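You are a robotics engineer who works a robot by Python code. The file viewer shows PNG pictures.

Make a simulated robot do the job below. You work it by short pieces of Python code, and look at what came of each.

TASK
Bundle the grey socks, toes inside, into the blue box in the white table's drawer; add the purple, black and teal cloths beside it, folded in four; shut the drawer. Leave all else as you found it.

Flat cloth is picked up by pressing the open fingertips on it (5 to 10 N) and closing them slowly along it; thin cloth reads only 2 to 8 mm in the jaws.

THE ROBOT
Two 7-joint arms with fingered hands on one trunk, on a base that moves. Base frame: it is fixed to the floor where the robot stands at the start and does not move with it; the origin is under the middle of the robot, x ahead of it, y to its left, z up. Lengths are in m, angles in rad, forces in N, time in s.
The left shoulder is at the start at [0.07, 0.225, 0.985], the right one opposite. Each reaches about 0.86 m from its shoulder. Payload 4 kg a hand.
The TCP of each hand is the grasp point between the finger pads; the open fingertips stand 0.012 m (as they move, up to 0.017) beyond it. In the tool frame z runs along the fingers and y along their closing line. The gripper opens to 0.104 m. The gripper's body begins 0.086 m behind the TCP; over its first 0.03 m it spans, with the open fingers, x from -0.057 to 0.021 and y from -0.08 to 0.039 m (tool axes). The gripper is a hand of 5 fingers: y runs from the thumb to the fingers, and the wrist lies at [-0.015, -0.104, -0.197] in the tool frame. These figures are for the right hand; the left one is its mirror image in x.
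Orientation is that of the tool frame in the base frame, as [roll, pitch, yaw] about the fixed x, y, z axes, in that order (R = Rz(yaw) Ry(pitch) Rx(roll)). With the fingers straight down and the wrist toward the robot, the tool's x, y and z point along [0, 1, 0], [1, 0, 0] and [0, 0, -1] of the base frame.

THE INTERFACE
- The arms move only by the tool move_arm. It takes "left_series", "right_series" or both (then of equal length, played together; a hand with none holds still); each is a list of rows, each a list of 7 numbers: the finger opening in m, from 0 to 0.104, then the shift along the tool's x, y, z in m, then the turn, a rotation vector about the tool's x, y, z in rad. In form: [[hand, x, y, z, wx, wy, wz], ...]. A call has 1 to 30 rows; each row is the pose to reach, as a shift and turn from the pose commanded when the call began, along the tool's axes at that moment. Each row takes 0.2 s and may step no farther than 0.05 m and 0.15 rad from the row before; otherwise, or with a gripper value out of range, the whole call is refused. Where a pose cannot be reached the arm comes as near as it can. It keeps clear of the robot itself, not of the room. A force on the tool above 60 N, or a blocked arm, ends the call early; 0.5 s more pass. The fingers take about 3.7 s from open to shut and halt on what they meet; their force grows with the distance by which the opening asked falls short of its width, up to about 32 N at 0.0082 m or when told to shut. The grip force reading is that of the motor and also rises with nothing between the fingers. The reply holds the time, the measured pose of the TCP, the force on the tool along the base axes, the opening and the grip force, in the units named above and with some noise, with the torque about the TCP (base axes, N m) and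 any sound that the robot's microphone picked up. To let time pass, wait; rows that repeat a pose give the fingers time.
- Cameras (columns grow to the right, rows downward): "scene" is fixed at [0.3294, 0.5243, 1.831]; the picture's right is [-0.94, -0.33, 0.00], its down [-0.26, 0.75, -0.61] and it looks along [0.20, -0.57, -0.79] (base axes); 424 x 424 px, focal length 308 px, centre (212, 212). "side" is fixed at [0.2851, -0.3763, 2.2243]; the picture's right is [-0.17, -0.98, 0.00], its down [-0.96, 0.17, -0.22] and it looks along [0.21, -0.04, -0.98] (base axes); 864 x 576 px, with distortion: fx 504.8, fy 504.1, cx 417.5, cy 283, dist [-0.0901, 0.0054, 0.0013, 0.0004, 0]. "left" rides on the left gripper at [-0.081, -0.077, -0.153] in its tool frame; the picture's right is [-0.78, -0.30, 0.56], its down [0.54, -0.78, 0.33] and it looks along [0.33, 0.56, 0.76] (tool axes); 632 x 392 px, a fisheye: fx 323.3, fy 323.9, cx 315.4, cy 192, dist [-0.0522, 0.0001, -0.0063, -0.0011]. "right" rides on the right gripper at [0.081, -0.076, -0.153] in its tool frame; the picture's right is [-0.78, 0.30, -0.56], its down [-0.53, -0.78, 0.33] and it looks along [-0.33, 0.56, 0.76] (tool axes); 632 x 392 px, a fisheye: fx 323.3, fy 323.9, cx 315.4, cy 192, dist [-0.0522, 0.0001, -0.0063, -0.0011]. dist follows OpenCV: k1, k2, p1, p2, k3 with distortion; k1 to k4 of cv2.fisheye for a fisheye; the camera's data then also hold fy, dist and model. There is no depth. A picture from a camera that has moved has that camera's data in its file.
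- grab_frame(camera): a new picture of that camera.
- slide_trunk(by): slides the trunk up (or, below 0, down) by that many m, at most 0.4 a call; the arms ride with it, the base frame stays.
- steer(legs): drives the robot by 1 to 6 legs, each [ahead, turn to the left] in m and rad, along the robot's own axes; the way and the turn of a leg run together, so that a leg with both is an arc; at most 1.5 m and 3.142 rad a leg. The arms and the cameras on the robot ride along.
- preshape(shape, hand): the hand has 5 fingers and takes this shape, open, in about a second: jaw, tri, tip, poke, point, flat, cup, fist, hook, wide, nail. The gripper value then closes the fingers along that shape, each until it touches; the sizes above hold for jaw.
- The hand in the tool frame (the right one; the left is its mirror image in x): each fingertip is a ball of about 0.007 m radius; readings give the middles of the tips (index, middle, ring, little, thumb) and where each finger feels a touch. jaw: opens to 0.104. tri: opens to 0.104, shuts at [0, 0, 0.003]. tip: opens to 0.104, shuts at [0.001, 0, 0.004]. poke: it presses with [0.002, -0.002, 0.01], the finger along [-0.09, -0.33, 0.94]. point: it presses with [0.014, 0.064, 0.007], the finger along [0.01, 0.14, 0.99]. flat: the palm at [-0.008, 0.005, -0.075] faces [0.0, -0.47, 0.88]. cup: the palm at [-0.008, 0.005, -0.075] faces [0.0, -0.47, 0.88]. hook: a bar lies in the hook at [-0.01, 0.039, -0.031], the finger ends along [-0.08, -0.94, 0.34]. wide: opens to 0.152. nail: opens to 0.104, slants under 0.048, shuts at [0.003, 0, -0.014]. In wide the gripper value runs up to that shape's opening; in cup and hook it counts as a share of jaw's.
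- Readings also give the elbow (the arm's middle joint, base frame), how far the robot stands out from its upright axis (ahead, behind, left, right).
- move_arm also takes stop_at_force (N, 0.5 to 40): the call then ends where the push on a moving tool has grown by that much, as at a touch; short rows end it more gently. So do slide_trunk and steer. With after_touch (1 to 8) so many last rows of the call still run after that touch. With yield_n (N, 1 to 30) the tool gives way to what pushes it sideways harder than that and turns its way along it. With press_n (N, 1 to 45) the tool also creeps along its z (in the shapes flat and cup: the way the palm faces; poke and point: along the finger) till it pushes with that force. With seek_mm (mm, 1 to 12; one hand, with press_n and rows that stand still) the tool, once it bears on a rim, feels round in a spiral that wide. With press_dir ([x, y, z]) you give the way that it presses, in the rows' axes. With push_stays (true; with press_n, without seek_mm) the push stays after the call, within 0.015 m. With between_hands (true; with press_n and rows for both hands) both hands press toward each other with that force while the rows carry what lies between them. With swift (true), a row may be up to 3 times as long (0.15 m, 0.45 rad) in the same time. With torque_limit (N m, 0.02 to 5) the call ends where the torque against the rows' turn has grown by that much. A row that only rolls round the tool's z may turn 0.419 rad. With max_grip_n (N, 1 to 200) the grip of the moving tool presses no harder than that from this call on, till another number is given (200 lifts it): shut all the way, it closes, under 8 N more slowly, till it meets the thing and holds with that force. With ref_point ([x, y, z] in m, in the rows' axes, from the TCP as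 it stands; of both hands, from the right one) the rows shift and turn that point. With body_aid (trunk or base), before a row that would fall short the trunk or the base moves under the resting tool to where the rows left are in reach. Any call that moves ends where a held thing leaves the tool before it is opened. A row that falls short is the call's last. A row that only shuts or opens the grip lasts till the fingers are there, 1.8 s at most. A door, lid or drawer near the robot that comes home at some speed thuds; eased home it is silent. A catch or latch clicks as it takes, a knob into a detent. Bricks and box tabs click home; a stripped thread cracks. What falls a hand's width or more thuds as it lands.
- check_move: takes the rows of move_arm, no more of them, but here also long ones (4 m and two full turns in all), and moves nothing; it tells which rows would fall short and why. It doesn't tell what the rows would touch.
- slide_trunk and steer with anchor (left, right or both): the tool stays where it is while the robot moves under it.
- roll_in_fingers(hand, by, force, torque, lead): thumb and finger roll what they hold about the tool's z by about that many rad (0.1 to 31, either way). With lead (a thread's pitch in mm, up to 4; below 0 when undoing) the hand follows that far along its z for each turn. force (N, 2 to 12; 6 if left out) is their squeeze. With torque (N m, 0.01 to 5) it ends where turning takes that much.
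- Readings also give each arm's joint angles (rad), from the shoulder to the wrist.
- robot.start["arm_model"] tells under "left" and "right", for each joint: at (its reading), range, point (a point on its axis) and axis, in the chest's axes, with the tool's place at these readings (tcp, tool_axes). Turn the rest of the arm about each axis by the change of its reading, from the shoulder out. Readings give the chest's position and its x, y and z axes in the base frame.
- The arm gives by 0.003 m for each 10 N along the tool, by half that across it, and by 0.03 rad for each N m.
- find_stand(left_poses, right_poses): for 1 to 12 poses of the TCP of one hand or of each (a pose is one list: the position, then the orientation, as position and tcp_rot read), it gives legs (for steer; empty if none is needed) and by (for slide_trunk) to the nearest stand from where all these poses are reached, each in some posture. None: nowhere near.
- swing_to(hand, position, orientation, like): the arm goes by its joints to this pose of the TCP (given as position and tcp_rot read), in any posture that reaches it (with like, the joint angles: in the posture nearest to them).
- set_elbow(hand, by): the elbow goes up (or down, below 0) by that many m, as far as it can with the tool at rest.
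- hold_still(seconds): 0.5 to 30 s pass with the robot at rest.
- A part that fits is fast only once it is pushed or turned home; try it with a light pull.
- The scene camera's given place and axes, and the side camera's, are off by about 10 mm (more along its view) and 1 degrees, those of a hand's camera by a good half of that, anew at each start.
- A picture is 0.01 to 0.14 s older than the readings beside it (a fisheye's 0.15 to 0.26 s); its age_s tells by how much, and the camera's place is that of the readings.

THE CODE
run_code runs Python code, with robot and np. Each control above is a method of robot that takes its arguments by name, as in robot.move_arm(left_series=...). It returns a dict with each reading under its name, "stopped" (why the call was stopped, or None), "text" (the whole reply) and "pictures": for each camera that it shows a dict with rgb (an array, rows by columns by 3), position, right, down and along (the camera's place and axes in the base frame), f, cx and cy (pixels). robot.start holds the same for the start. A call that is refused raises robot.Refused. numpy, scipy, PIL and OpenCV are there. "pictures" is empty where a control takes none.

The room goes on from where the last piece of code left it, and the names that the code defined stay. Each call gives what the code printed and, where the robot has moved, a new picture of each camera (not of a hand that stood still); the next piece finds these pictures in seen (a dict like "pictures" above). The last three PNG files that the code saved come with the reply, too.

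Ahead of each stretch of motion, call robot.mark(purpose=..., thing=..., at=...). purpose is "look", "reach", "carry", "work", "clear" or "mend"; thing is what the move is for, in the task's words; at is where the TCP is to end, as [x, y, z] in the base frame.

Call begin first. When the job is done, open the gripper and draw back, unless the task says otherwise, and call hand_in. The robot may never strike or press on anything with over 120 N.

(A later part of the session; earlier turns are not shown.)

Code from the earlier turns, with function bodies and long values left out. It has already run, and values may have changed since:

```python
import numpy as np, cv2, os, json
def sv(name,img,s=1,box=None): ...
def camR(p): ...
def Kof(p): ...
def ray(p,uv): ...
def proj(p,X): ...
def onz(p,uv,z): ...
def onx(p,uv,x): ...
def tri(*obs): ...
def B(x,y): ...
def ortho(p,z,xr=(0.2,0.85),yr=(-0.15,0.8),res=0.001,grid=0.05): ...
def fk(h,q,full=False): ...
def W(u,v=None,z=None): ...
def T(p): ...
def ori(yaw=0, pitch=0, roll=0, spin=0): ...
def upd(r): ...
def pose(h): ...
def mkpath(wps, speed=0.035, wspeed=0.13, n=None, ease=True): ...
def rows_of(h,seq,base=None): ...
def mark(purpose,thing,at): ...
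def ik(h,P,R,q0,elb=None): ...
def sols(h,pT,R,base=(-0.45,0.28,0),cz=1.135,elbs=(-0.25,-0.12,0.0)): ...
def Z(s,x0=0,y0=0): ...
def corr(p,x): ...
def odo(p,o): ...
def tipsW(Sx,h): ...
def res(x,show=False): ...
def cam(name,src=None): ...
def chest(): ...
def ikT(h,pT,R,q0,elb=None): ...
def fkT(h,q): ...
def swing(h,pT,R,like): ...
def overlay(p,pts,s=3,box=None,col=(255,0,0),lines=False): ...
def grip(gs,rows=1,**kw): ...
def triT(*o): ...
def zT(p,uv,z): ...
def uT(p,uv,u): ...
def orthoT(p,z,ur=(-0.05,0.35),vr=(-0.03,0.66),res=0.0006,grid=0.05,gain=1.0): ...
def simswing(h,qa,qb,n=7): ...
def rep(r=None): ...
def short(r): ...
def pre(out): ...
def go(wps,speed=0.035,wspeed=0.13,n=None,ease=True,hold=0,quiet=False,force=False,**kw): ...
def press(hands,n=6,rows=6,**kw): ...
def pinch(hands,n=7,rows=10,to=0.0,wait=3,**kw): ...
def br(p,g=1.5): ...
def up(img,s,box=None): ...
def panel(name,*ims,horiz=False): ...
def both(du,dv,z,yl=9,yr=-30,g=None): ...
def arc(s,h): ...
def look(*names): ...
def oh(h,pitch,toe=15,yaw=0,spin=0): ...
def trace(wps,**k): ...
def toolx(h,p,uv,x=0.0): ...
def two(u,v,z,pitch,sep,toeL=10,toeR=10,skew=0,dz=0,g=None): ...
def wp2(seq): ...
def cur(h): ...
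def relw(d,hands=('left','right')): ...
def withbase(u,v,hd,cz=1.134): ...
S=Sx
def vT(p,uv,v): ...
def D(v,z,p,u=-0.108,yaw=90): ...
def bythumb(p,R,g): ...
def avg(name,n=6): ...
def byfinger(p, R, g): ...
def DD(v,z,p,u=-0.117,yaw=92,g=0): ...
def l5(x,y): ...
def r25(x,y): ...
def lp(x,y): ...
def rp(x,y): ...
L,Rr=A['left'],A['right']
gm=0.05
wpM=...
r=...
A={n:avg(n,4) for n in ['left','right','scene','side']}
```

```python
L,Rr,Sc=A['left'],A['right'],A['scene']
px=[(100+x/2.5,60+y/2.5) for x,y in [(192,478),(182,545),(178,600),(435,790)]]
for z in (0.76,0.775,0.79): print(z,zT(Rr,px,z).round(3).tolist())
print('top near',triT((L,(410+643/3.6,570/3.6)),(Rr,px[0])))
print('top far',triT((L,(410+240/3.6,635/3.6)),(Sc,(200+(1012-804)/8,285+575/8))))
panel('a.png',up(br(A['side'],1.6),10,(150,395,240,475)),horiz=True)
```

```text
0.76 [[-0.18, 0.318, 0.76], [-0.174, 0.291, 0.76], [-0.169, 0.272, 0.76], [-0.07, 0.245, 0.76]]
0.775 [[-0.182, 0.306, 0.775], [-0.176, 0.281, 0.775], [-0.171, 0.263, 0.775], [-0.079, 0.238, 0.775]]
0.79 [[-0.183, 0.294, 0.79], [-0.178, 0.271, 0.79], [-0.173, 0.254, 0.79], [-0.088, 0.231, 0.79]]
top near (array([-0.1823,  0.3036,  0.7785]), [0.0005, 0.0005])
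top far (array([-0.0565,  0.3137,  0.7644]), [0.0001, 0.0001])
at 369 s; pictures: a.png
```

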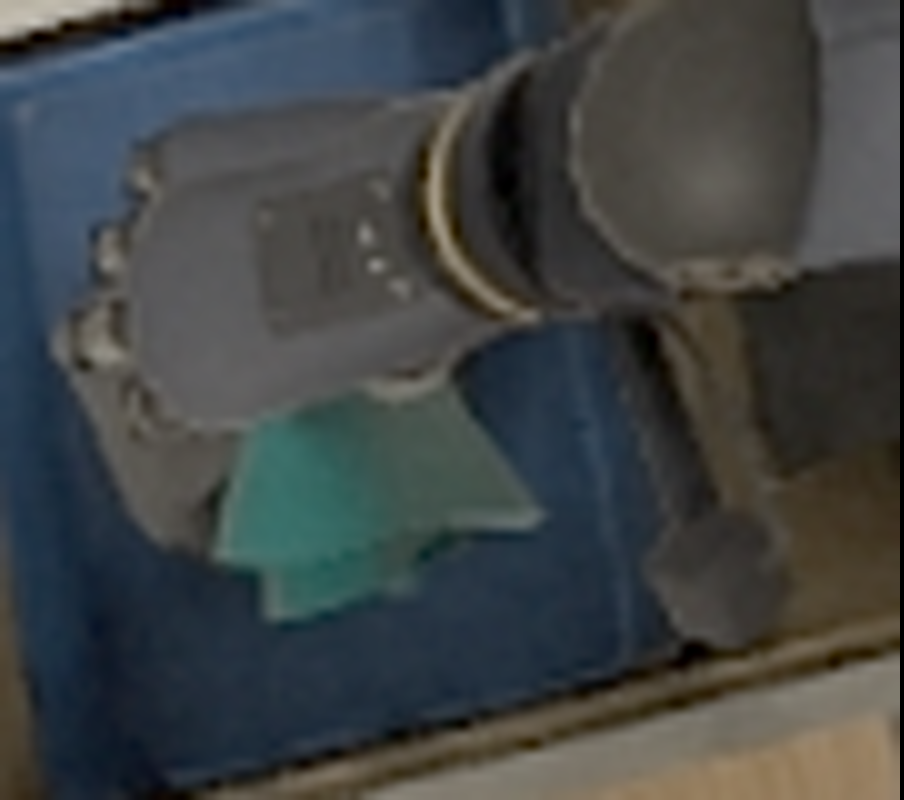

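```python
wp={'right':[DD(0.298,0.845,31,u=-0.114,yaw=90),DD(0.305,0.817,33,u=-0.114,yaw=90),DD(0.29,0.802,34,u=-0.114,yaw=90),DD(0.258,0.789,34,u=-0.114,yaw=90),DD(0.222,0.776,31,u=-0.114,yaw=91),DD(0.19,0.769,26,u=-0.114,yaw=92)]}
trace(wp)
r=go(wp,speed=0.018); short(r)
A={n:avg(n,4) for n in ['left','right','scene','side']}
panel('a.png',up(br(A['left'],1.8),3.6,(410,20,632,242)),up(br(A['scene'],1.5),8,(200,290,290,390)),horiz=True)
panel('b.png',up(br(A['right'],2.0),2.5,(100,60,500,392)),horiz=False)
```

```text
right 3 [-0.11  0.28  0.8 ] wr [-0.1   0.08  0.9 ] el [-0.21 -0.21  0.93] [ 0.85  0.39 -1.41  1.7   1.69 -0.41 -0.85] 0.0 0.0
right 7 [-0.11  0.19  0.77] wr [-0.09  0.01  0.9 ] el [-0.23 -0.27  0.95] [ 0.85  0.58 -1.41  1.78  1.74 -0.55 -0.93] 0.0 0.0
left T [0.0003 0.4298 0.9207] z [ 0.05 -0.07 -1.  ] y [ 0.57 -0.82  0.08] w 0.0333 gf 0.0 F [-0.4 -0.6 -0.4] elb [-0.34  0.66  1.06] q [ 0.78  1.25 -0.7   1.82  1.74 -1.09 -0.56]
right T [-0.1139  0.1895  0.7691] z [-0.01  0.44 -0.9 ] y [-0.03  0.9   0.44] w 0.0141 gf 16.4 F [ 0.8  0.2 -0.6] elb [-0.22 -0.27  0.95] q [ 0.88  0.58 -1.44  1.78  1.76 -0.51 -0.94]
base T [-0.5067  0.1247] hd -0.011 chest z 1.1339 t 372.9
at 373 s; pictures: scene, right, side, a.png, b.png
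```

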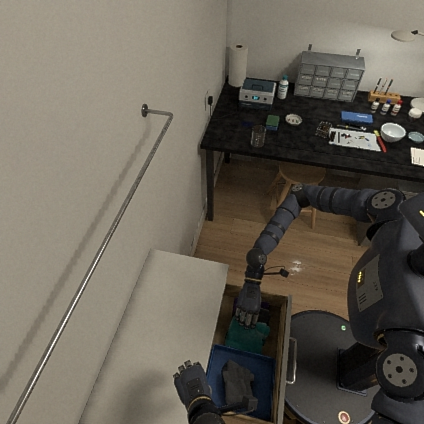

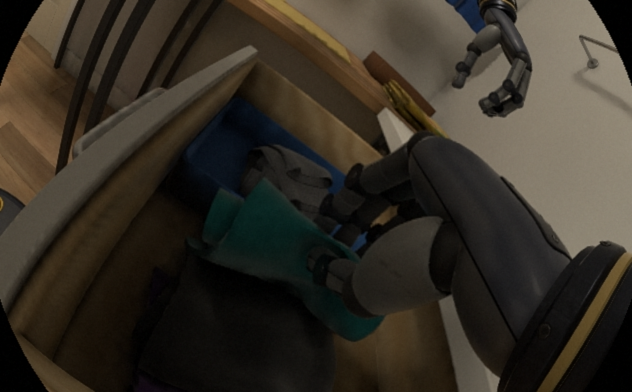

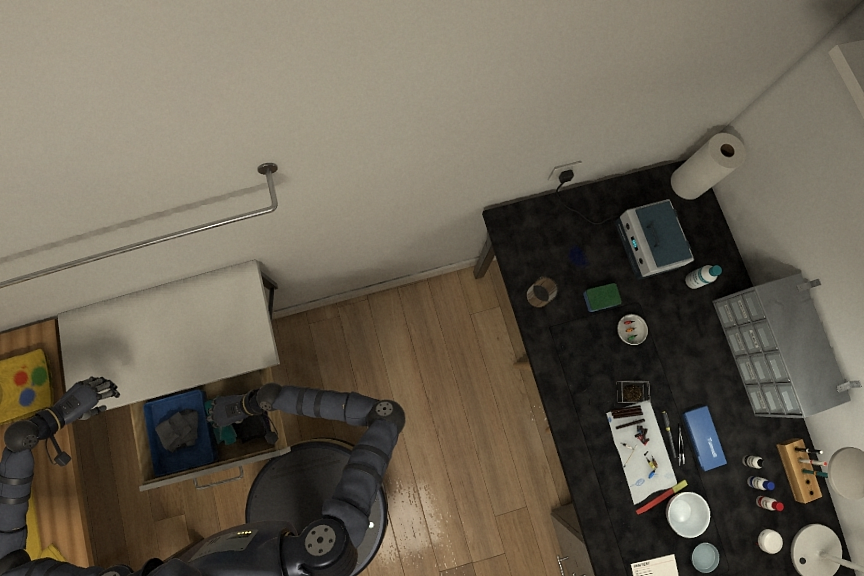

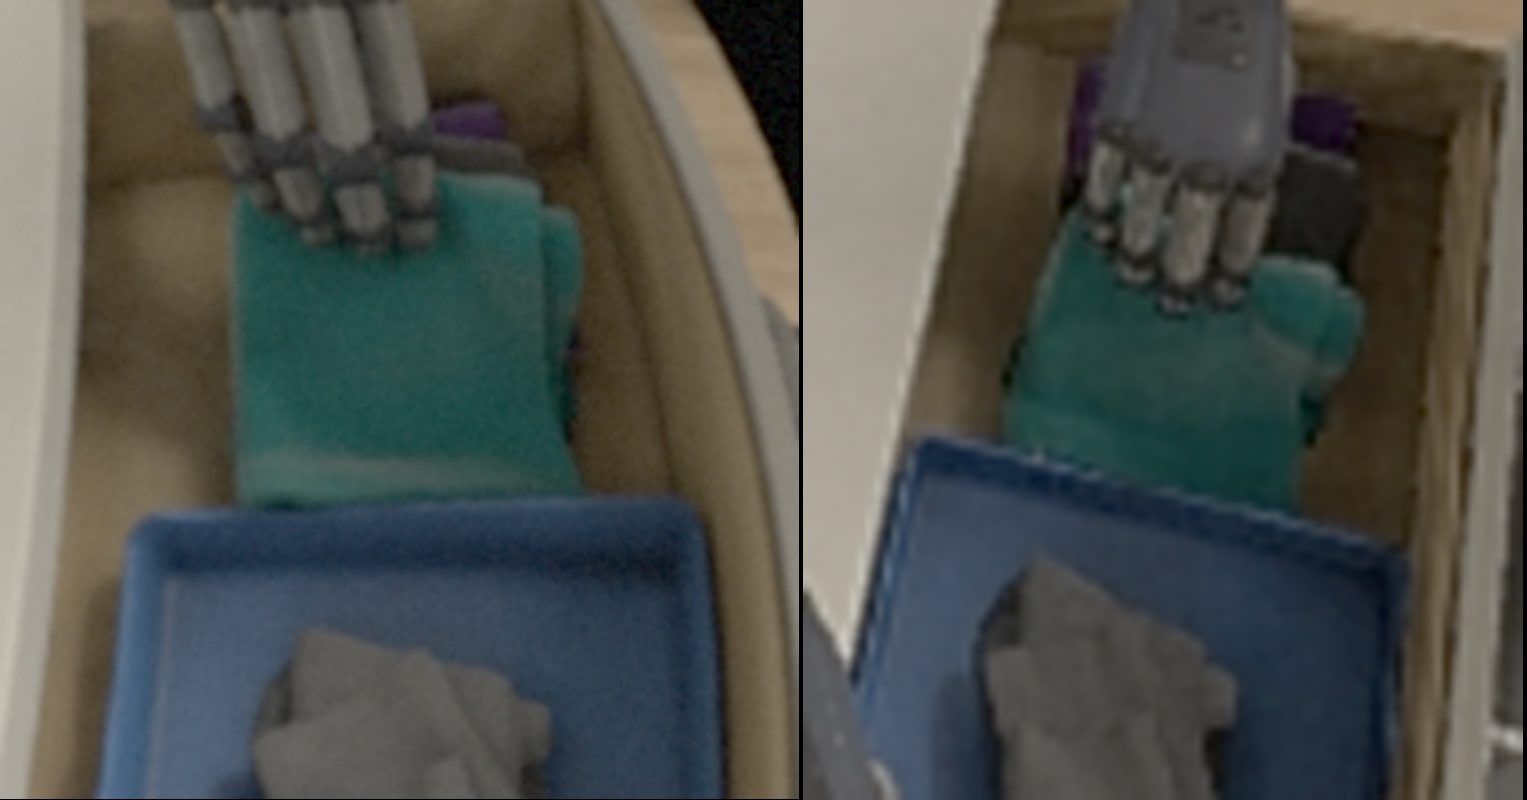

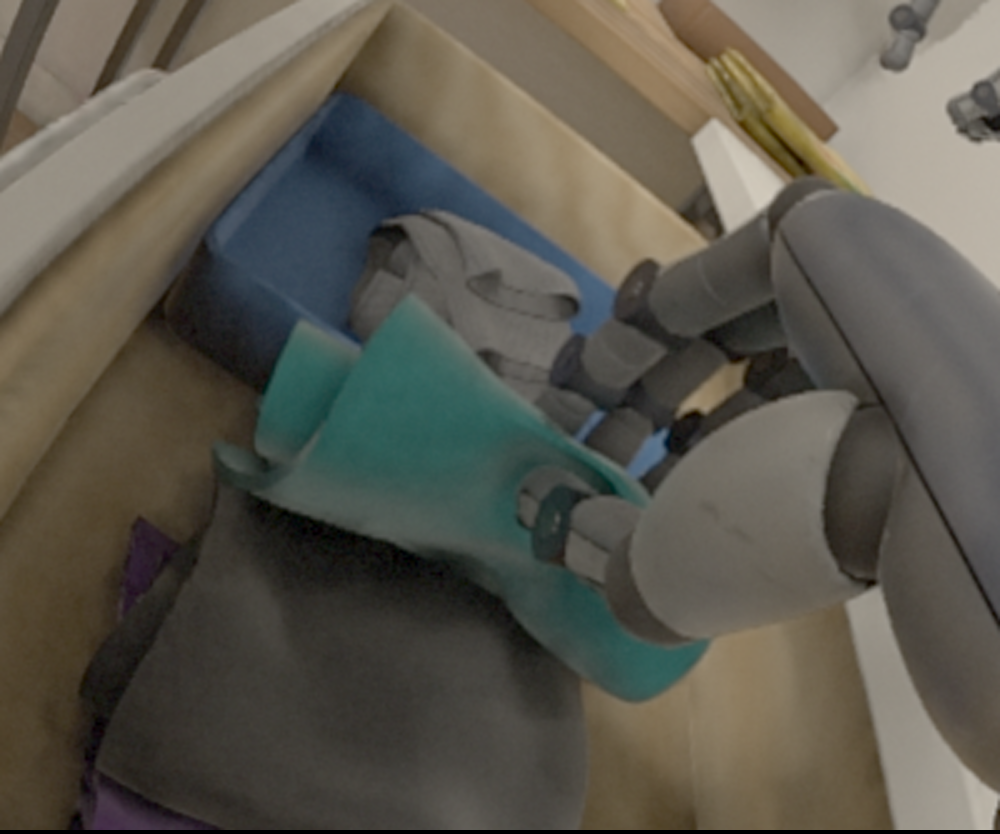

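```python
wp={'right':[DD(0.16,0.765,18,u=-0.114,yaw=93),DD(0.137,0.757,8,u=-0.114,yaw=93),DD(0.126,0.741,-4,u=-0.114,yaw=93)]}
r=go(wp,speed=0.014); short(r)
A={n:avg(n,4) for n in ['left','right','scene','side']}
panel('a.png',up(br(A['left'],1.8),5,(440,10,600,170)),up(br(A['scene'],1.6),8,(200,275,290,375)),horiz=True)
panel('b.png',up(br(A['right'],2.0),2.5,(100,60,500,392)),horiz=False)
```

```text
left T [0.0005 0.4301 0.9207] z [ 0.05 -0.07 -1.  ] y [ 0.57 -0.82  0.08] w 0.0333 gf 0.1 F [-0.7 -0.6 -0.5] elb [-0.34  0.66  1.06] q [ 0.78  1.25 -0.7   1.82  1.74 -1.1  -0.55]
right T [-0.1133  0.1263  0.741 ] z [ 0.01 -0.07 -1.  ] y [-0.05  1.   -0.07] w 0.0107 gf 15.6 F [-1.9  2.2  2.8] elb [-0.18 -0.26  1.01] q [ 1.16  0.54 -1.67  1.84  1.33 -0.82 -0.36]
base T [-0.5067  0.1247] hd -0.011 chest z 1.1334 t 375.3
at 375 s; pictures: scene, right, side, a.png, b.png
```

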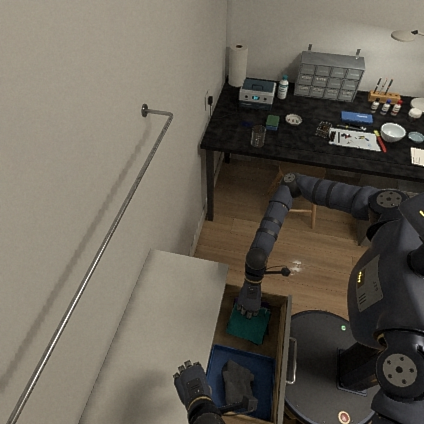

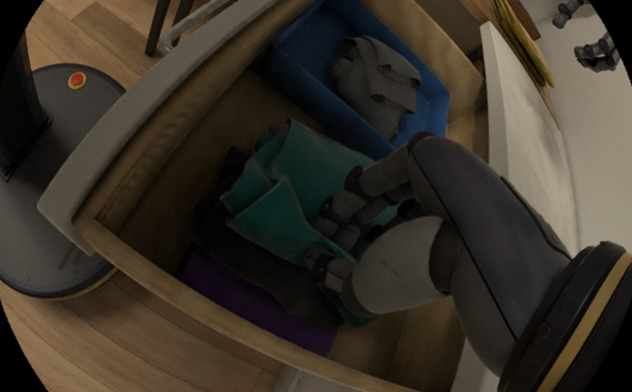

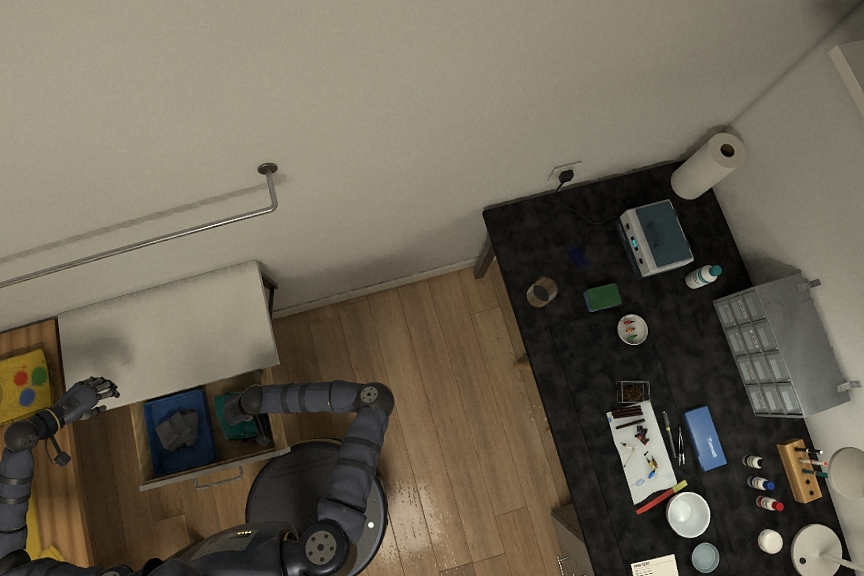

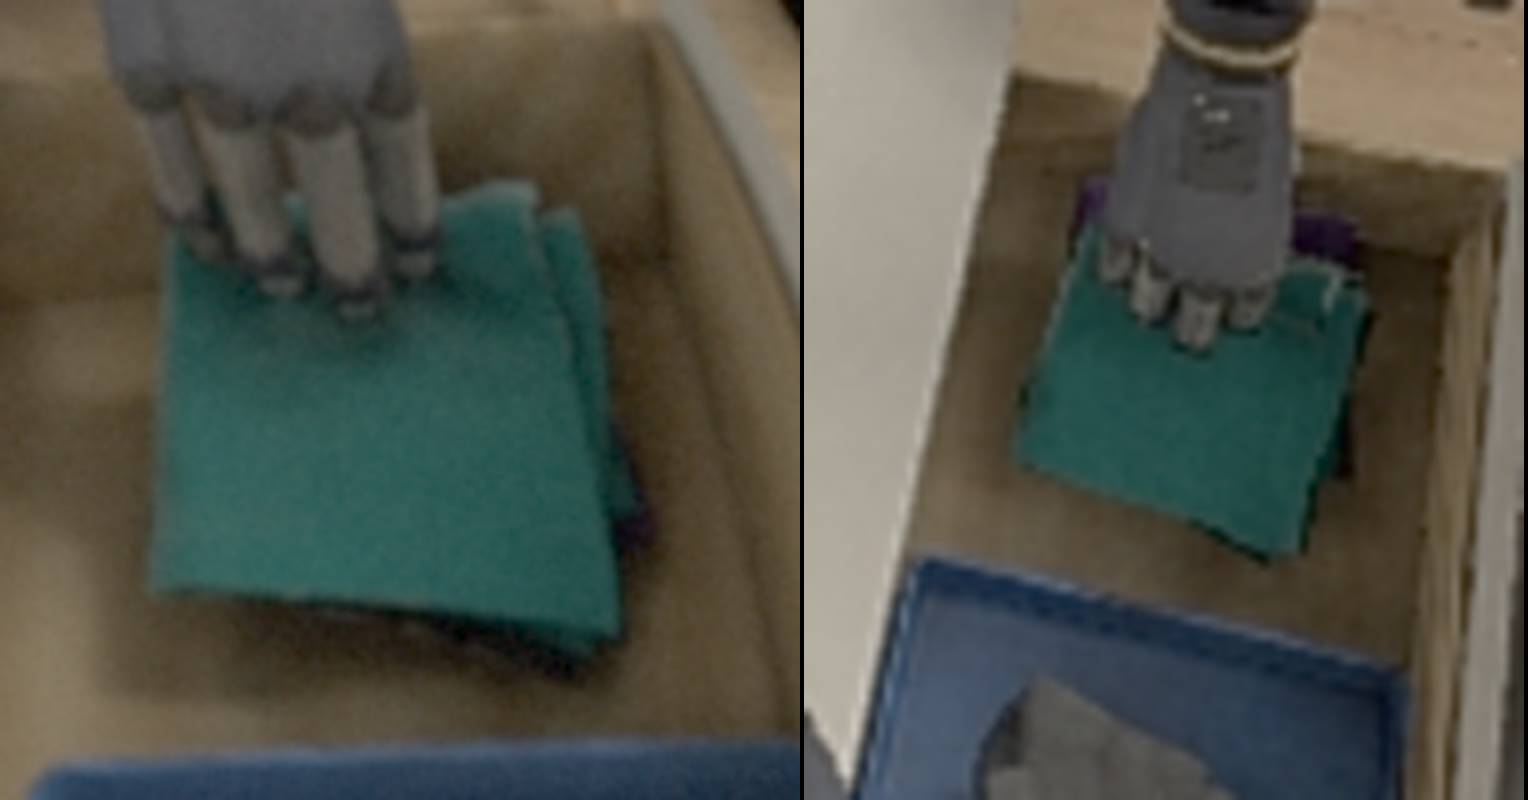

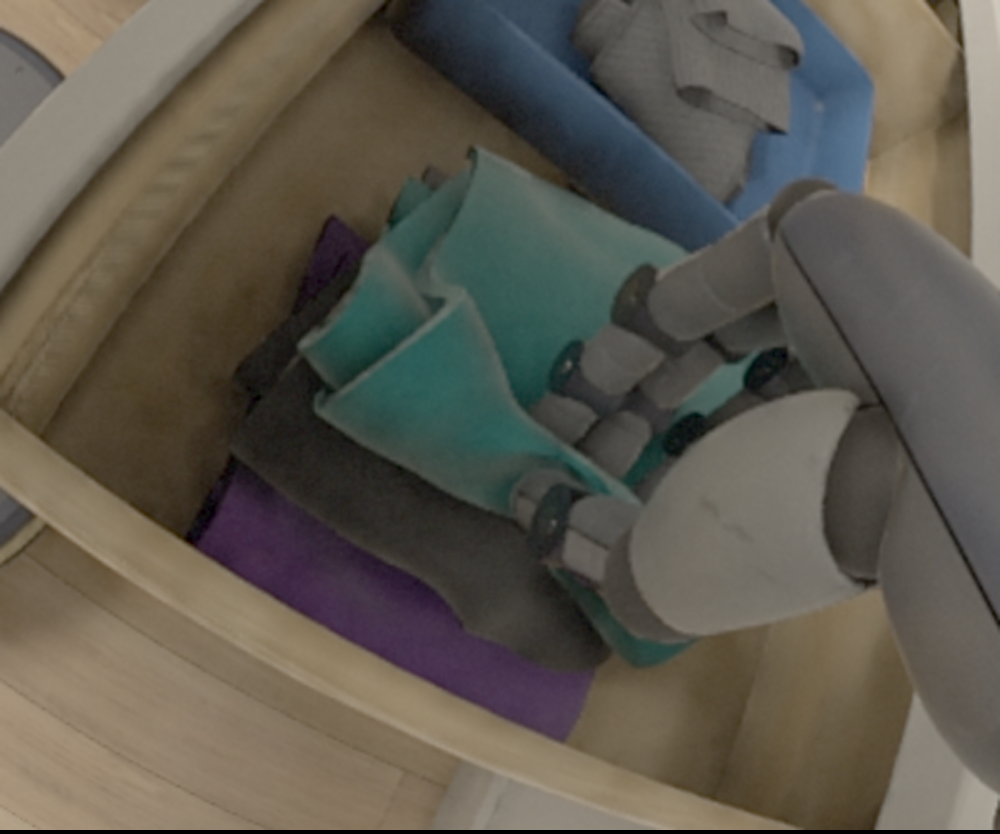

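```python
tp=[T(t) for t in tipsW(S,'right')]; pf=(tp[0]+tp[1])/2; print(pf)
mark('clear','teal cloth',(-0.105,0.11,0.835))
r=go({'right':[byfinger(pf,ori(yaw=93,pitch=-10),0.02),byfinger(pf+np.array([0,0,0.002]),ori(yaw=93,pitch=-18),0.034)]},n=6,quiet=True)
r=go({'right':[byfinger(pf+np.array([0,-0.004,0.022]),ori(yaw=92,pitch=-16),0.034),byfinger(pf+np.array([0,-0.01,0.05]),ori(yaw=88,pitch=-10),0.034),((-0.105,0.105,0.84),ori(yaw=72,pitch=-2),0.034)]},speed=0.025); short(r)
A={n:avg(n,6) for n in ['left','right','scene','side']}
panel('a.png',up(br(A['left'],1.8),5,(440,10,600,170)),up(br(A['scene'],1.6),8,(200,275,290,375)),horiz=True)
panel('b.png',up(br(A['right'],2.0),2.5,(100,20,500,392)),horiz=False)
```

```text
[-0.1114  0.1388  0.736 ]
left T [0.0004 0.4299 0.9207] z [ 0.05 -0.07 -1.  ] y [ 0.57 -0.82  0.08] w 0.0333 gf 0.1 F [-0.5 -0.6 -0.2] elb [-0.34  0.66  1.06] q [ 0.78  1.25 -0.7   1.82  1.74 -1.1  -0.55]
right T [-0.1059  0.1056  0.8399] z [-0.01 -0.03 -1.  ] y [ 0.3   0.95 -0.03] w 0.0318 gf 0.1 F [-1.4 -0.5 -1.4] elb [-0.19 -0.3   1.06] q [ 1.28  0.68 -1.56  2.11  1.18 -0.93  0.19]
base T [-0.5067  0.1247] hd -0.011 chest z 1.1332 t 378.6
at 379 s; pictures: scene, right, side, a.png, b.png
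```

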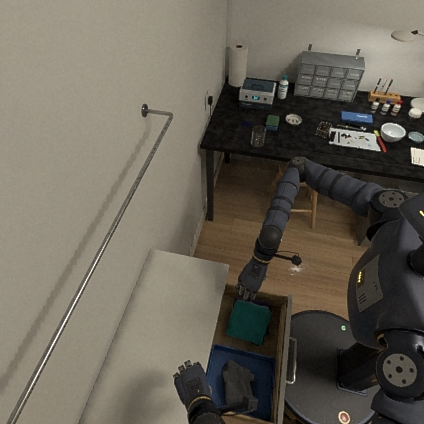

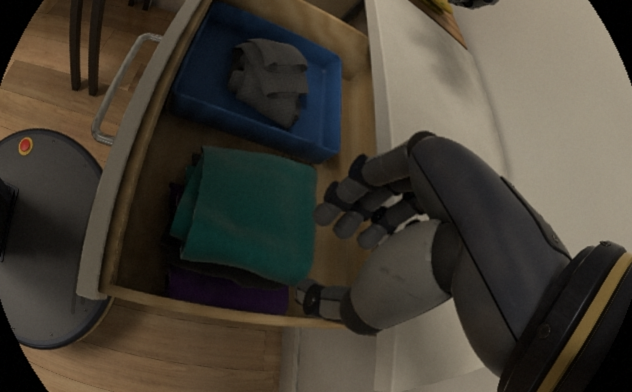

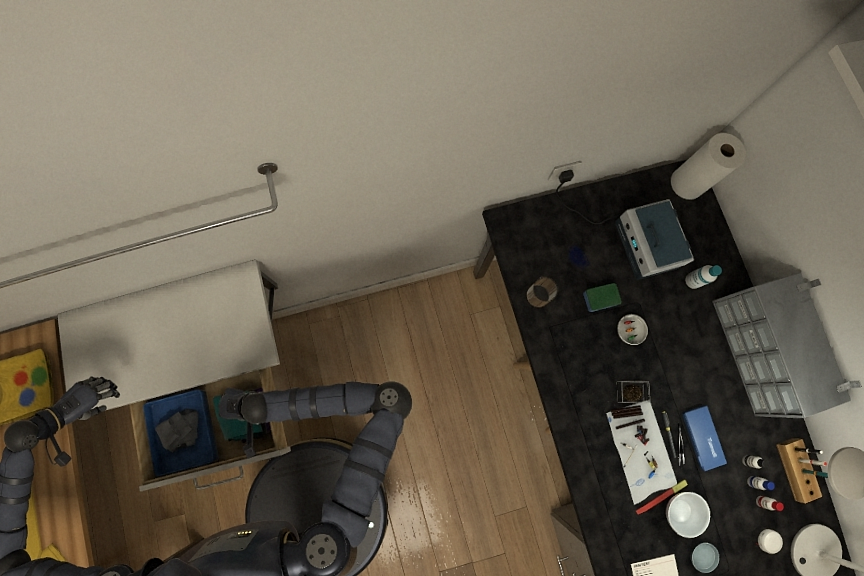

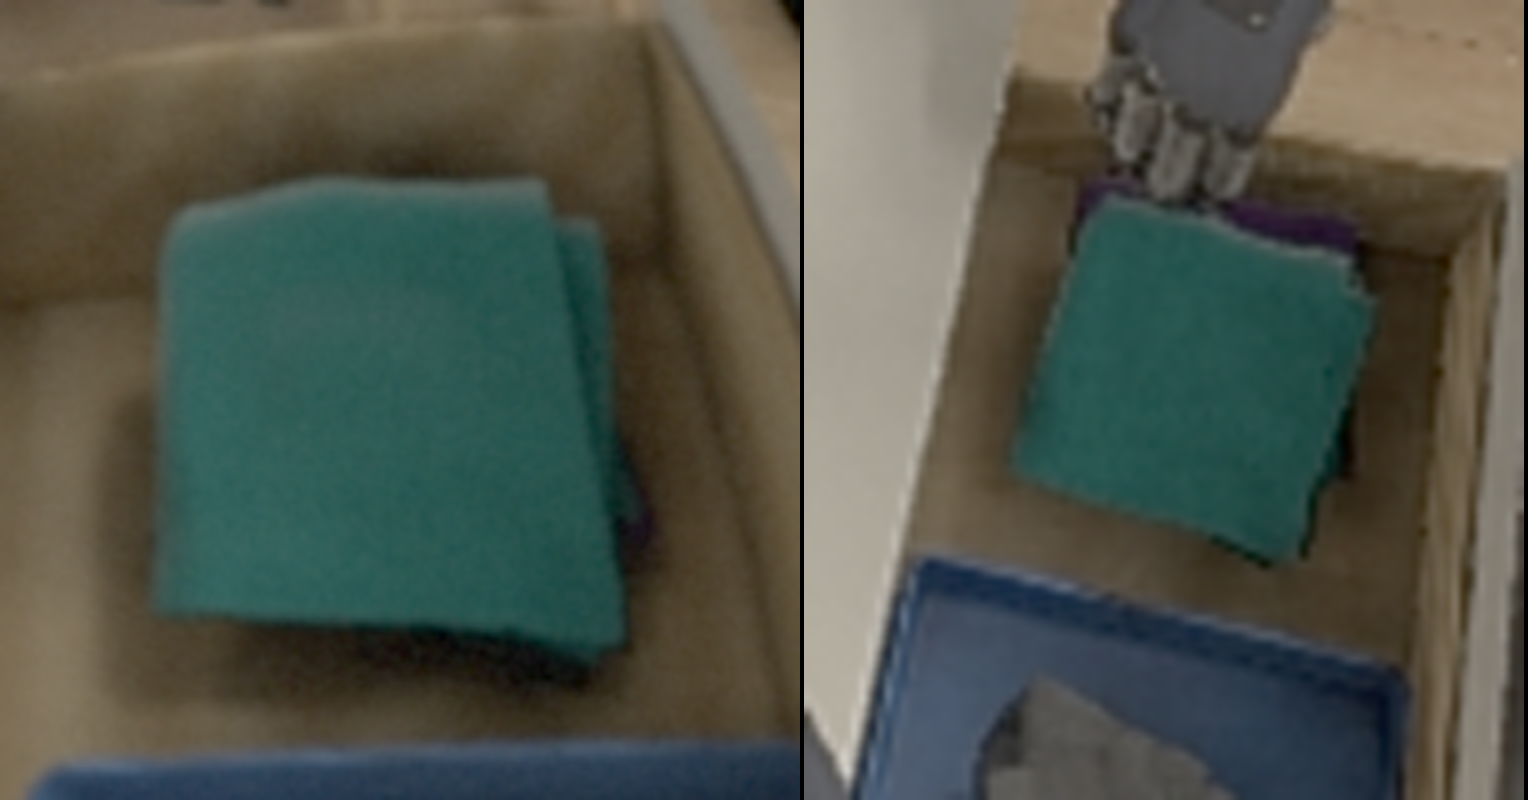

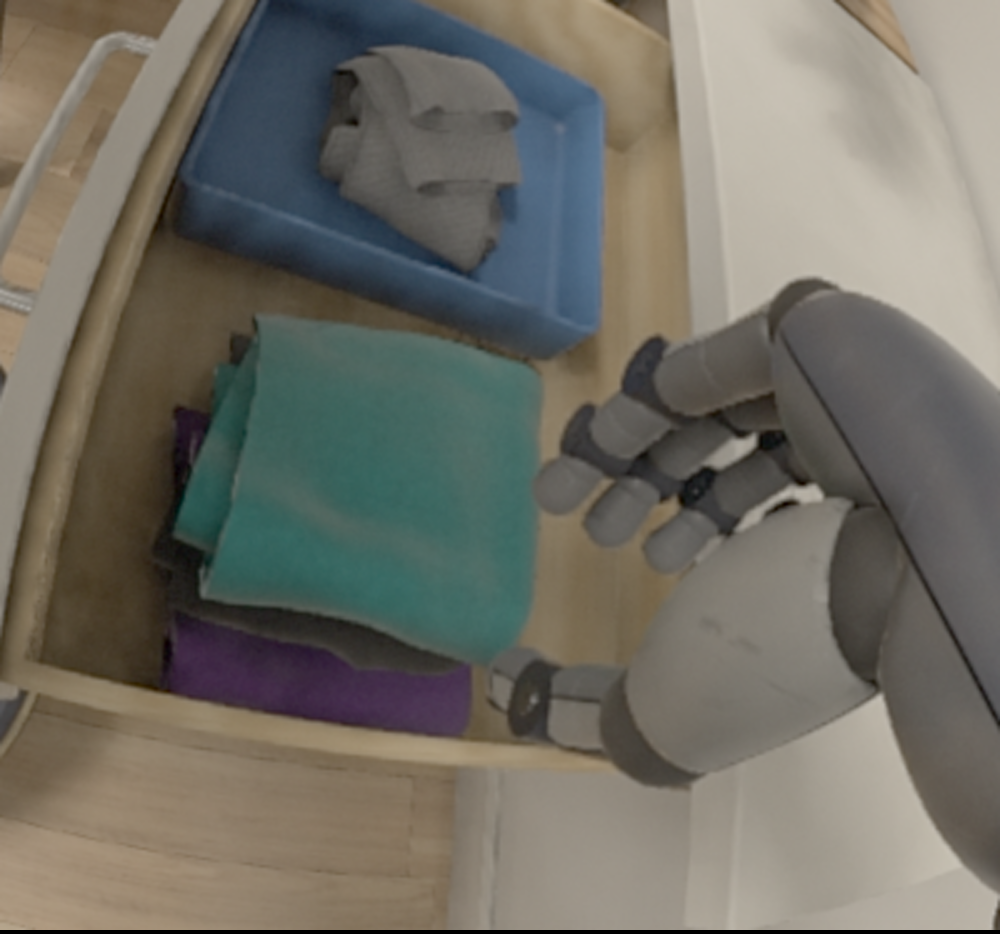

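```python
L,Rr,Sc=A['left'],A['right'],A['scene']
print('teal fold near',triT((L,l5(545,180)),(Rr,r25(203,595))))
print('teal inner fold near',triT((L,l5(598,222)),(Rr,r25(174,538))))
print('teal top near',triT((L,l5(622,642)),(Rr,r25(256,316))))
print('teal top far',triT((L,l5(158,607)),(Rr,r25(540,370))))
print('teal fold far',triT((L,l5(175,212)),(Rr,r25(495,660))))
print('teal bump',triT((L,l5(330,178)),(Rr,r25(385,620))))
print('bump at v', vT(L,[l5(330,178)],0.108), vT(L,[l5(330,178)],0.12))
panel('a.png',up(br(L,2.0),6,(450,170,600,320)),up(br(Rr,2.2),8,(210,20,330,135)),horiz=True)
panel('b.png',up(br(Sc,1.6),12,(205,345,275,415)),up(br(A['side'],1.6),12,(140,395,215,465)),horiz=True)
```

```text
teal fold near (array([-0.1726,  0.1032,  0.7382]), [0.002, 0.002])
teal inner fold near (array([-0.1854,  0.1193,  0.7365]), [0.0023, 0.0023])
teal top near (array([-0.1686,  0.2284,  0.694 ]), [0.0022, 0.0022])
teal top far (array([-0.0419,  0.2314,  0.7222]), [0.0011, 0.0011])
teal fold far (array([-0.0568,  0.1003,  0.732 ]), [0.0029, 0.0029])
teal bump (array([-0.1076,  0.1058,  0.7447]), [0.0023, 0.0023])
bump at v [[-0.1056  0.108   0.7479]] [[-0.1058  0.12    0.7587]]
at 379 s; pictures: a.png, b.png
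```

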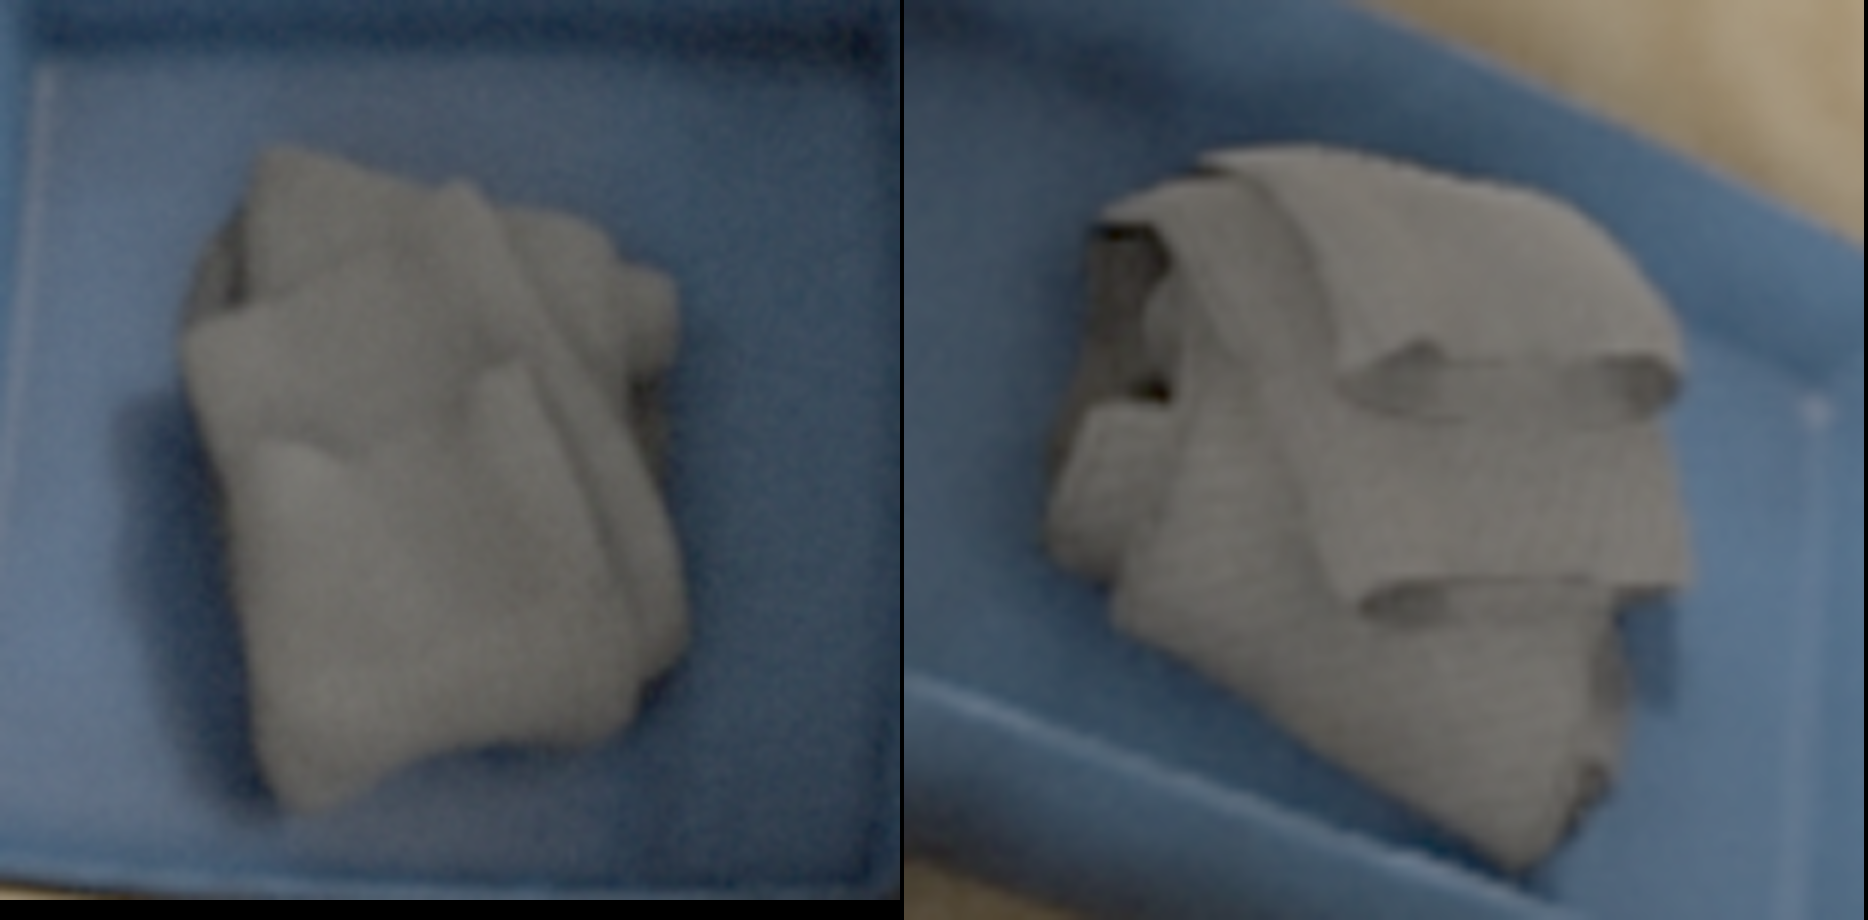

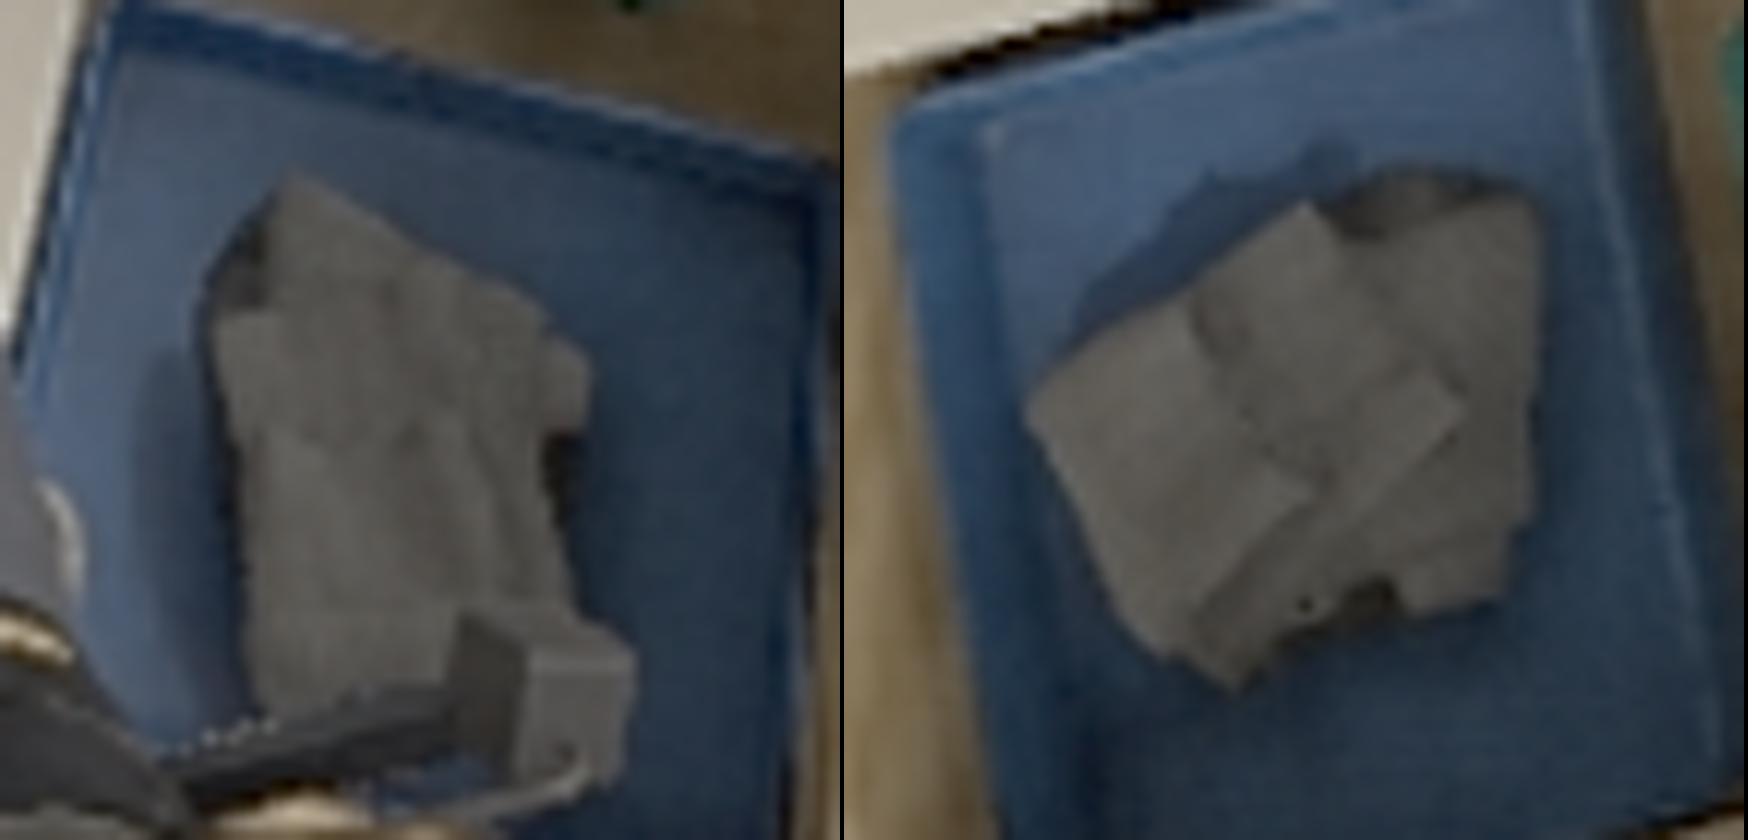

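```python
wpP={'left':[((-0.12,0.41,0.89),ori(yaw=-46,pitch=10),0.015),((-0.245,0.375,0.835),ori(yaw=-36,pitch=18),0.004),((-0.285,0.35,0.79),ori(yaw=-30,pitch=24),0),((-0.283,0.335,0.748),ori(yaw=-26,pitch=30),0)]}
push=[((-0.24,0.335,0.748),ori(yaw=-24,pitch=33),0),((-0.14,0.335,0.748),ori(yaw=-18,pitch=42),0),((-0.035,0.335,0.748),ori(yaw=-14,pitch=48),0),((-0.012,0.335,0.748),ori(yaw=-14,pitch=48),0)]
trace({'left':wpP['left']+push})
print(S['chest position'] if 'chest position' in S else [k for k in S.keys()])
# present place of the drawer front
print(zT(Rr,[r25(2,610),r25(60,260),r25(150,10)],0.772))
panel('a.png',up(br(A['side'],1.4),4,(0,330,330,576)),horiz=True)
```

```text
left 3 [-0.11  0.41  0.89] wr [-0.19  0.52  1.07] el [-0.44  0.68  1.17] [ 0.56  1.73 -0.88  2.28  1.77 -0.46 -0.4 ] 0.0 0.0
left 7 [-0.23  0.38  0.84] wr [-0.34  0.51  0.99] el [-0.5   0.67  1.21] [ 0.68  1.93 -1.64  2.51  1.38  0.18 -0.35] 0.005 0.1
left 11 [-0.28  0.33  0.75] wr [-0.45  0.43  0.87] el [-0.44  0.67  1.06] [-0.06  1.41 -1.54  2.37  1.64  1.02 -1.07] 0.0 0.0
left 15 [-0.15  0.34  0.75] wr [-0.34  0.42  0.83] el [-0.41  0.66  1.01] [ 0.13  1.24 -1.37  2.2   1.8   0.97 -1.02] 0.0 0.0
left 19 [-0.02  0.34  0.75] wr [-0.23  0.4   0.8 ] el [-0.37  0.63  0.96] [ 0.31  1.05 -1.26  1.95  1.9   0.87 -0.99] 0.0 0.0
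left 20 [-0.01  0.34  0.75] wr [-0.22  0.4   0.8 ] el [-0.37  0.62  0.96] [ 0.33  1.04 -1.26  1.92  1.91  0.84 -0.99] 0.0 0.0
[-0.0742, 0.0776, 1.1332]
[[-0.2313  0.079   0.772 ]
 [-0.2437  0.1821  0.772 ]
 [-0.257   0.2969  0.772 ]]
at 379 s; pictures: a.png
```

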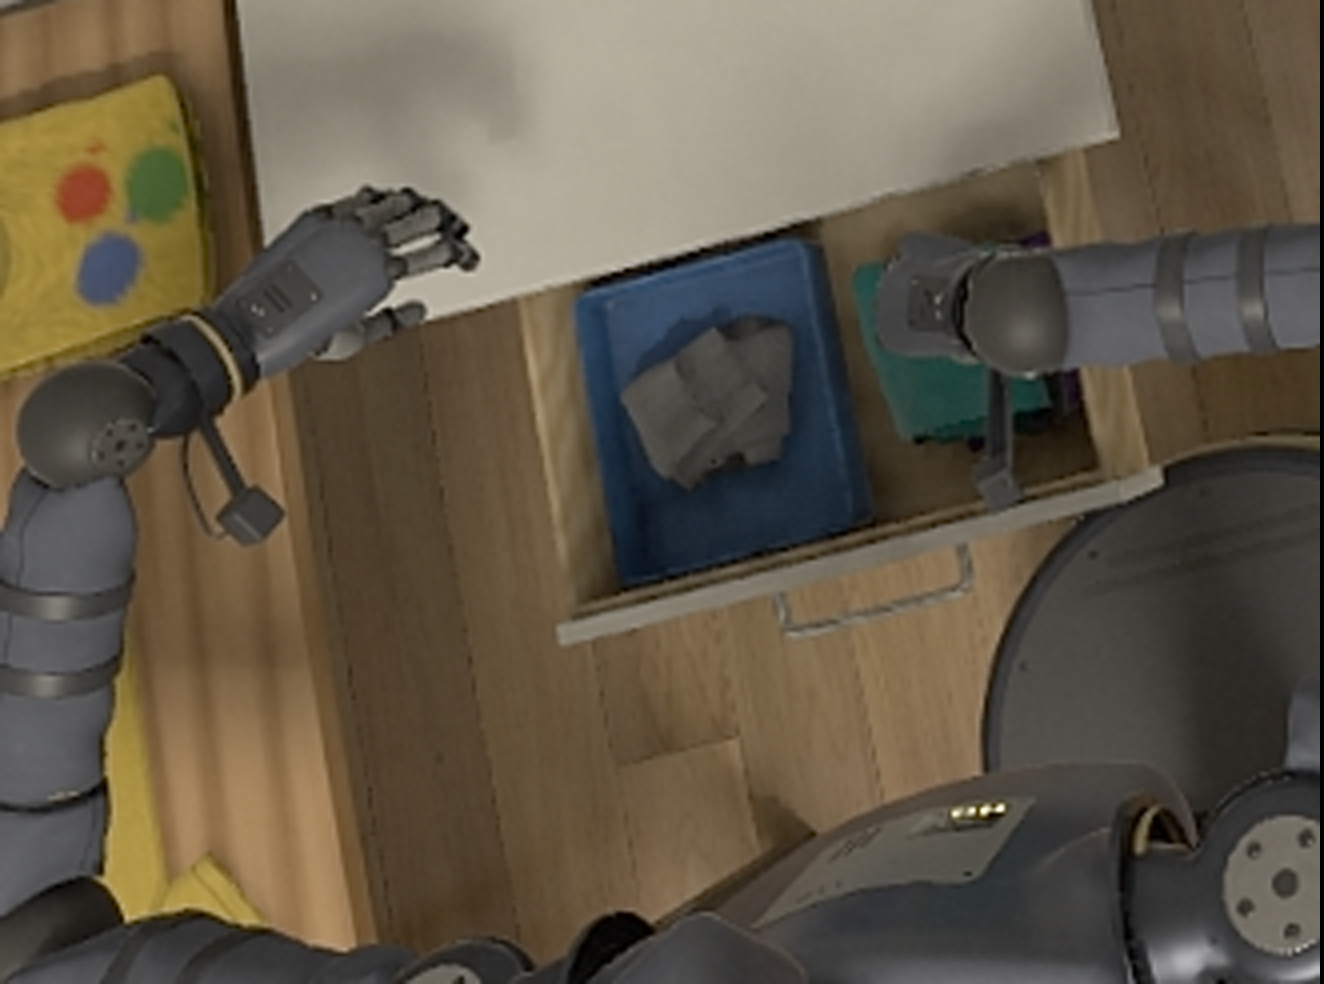

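```python
def sh(w,d): return [((p[0]+d,p[1],p[2]),R,g) for p,R,g in w]
for d in (0.15,0.2):
    print('back',d)
    a=[((-0.22,0.40,0.88),ori(yaw=-35,pitch=8),0.012),((-0.275,0.36,0.82),ori(yaw=-16,pitch=15),0.002),((-0.289,0.335,0.75),ori(yaw=-6,pitch=24),0)]
    push=[((-0.24,0.335,0.748),ori(yaw=-5,pitch=27),0),((-0.14,0.335,0.748),ori(yaw=-4,pitch=35),0),((-0.035,0.335,0.748),ori(yaw=-3,pitch=42),0),((-0.012,0.335,0.748),ori(yaw=-3,pitch=42),0)]
    trace({'left':sh(a+push,d)})
```

```text
back 0.15
left 3 [-0.08  0.39  0.87] wr [-0.19  0.47  1.05] el [-0.41  0.68  1.12] [ 0.51  1.56 -0.84  2.34  0.96 -0.57  0.5 ] 0.0 0.0
left 7 [-0.14  0.34  0.76] wr [-0.3   0.38  0.91] el [-0.41  0.65  1.  ] [ 0.06  1.21 -1.05  2.41 -0.52 -1.01  1.54] 0.0 0.0
left 11 [-0.03  0.34  0.75] wr [-0.22  0.36  0.86] el [-0.38  0.62  0.94] [ 0.2   0.99 -1.01  2.12 -0.6  -0.92  1.57] 0.0 0.0
left 15 [0.1  0.34 0.75] wr [-0.11  0.36  0.83] el [-0.33  0.56  0.91] [ 0.39  0.76 -0.96  1.71 -0.73 -0.71  1.65] 0.0 0.0
left 17 [0.14 0.34 0.75] wr [-0.07  0.36  0.82] el [-0.31  0.55  0.9 ] [ 0.46  0.7  -0.96  1.58 -0.74 -0.65  1.66] 0.0 0.0
back 0.2
left 3 [-0.03  0.39  0.87] wr [-0.14  0.47  1.05] el [-0.38  0.67  1.07] [ 0.53  1.36 -0.74  2.17  1.09 -0.72  0.3 ] 0.0 0.0
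left 7 [-0.09  0.34  0.76] wr [-0.25  0.38  0.91] el [-0.44  0.63  0.95] [-0.1   1.03 -0.67  2.32 -0.28 -0.89  1.21] 0.0 0.0
left 11 [0.02 0.34 0.75] wr [-0.17  0.36  0.86] el [-0.4   0.57  0.89] [ 0.08  0.78 -0.67  1.99 -0.43 -0.75  1.23] 0.0 0.0
left 15 [0.15 0.34 0.75] wr [-0.06  0.36  0.83] el [-0.33  0.51  0.86] [ 0.32  0.53 -0.63  1.53 -0.63 -0.49  1.31] 0.0 0.0
left 17 [0.19 0.34 0.75] wr [-0.02  0.36  0.82] el [-0.3   0.49  0.86] [ 0.41  0.47 -0.62  1.39 -0.66 -0.42  1.32] 0.0 0.0
at 379 s; pictures: none, as the robot has not moved
```

```python
panel('a.png',orthoT(A['scene'],0.0,ur=(-1.2,0.3),vr=(-0.7,0.8),res=0.002,grid=0.2,gain=1.3),orthoT(A['side'],0.0,ur=(-1.2,0.3),vr=(-0.7,0.8),res=0.002,grid=0.2,gain=1.3),horiz=True)
panel('b.png',orthoT(A['right'],0.0,ur=(-1.2,0.3),vr=(-0.7,0.8),res=0.002,grid=0.2,gain=1.8),horiz=True)
```

```text
at 379 s; pictures: a.png, b.png
```

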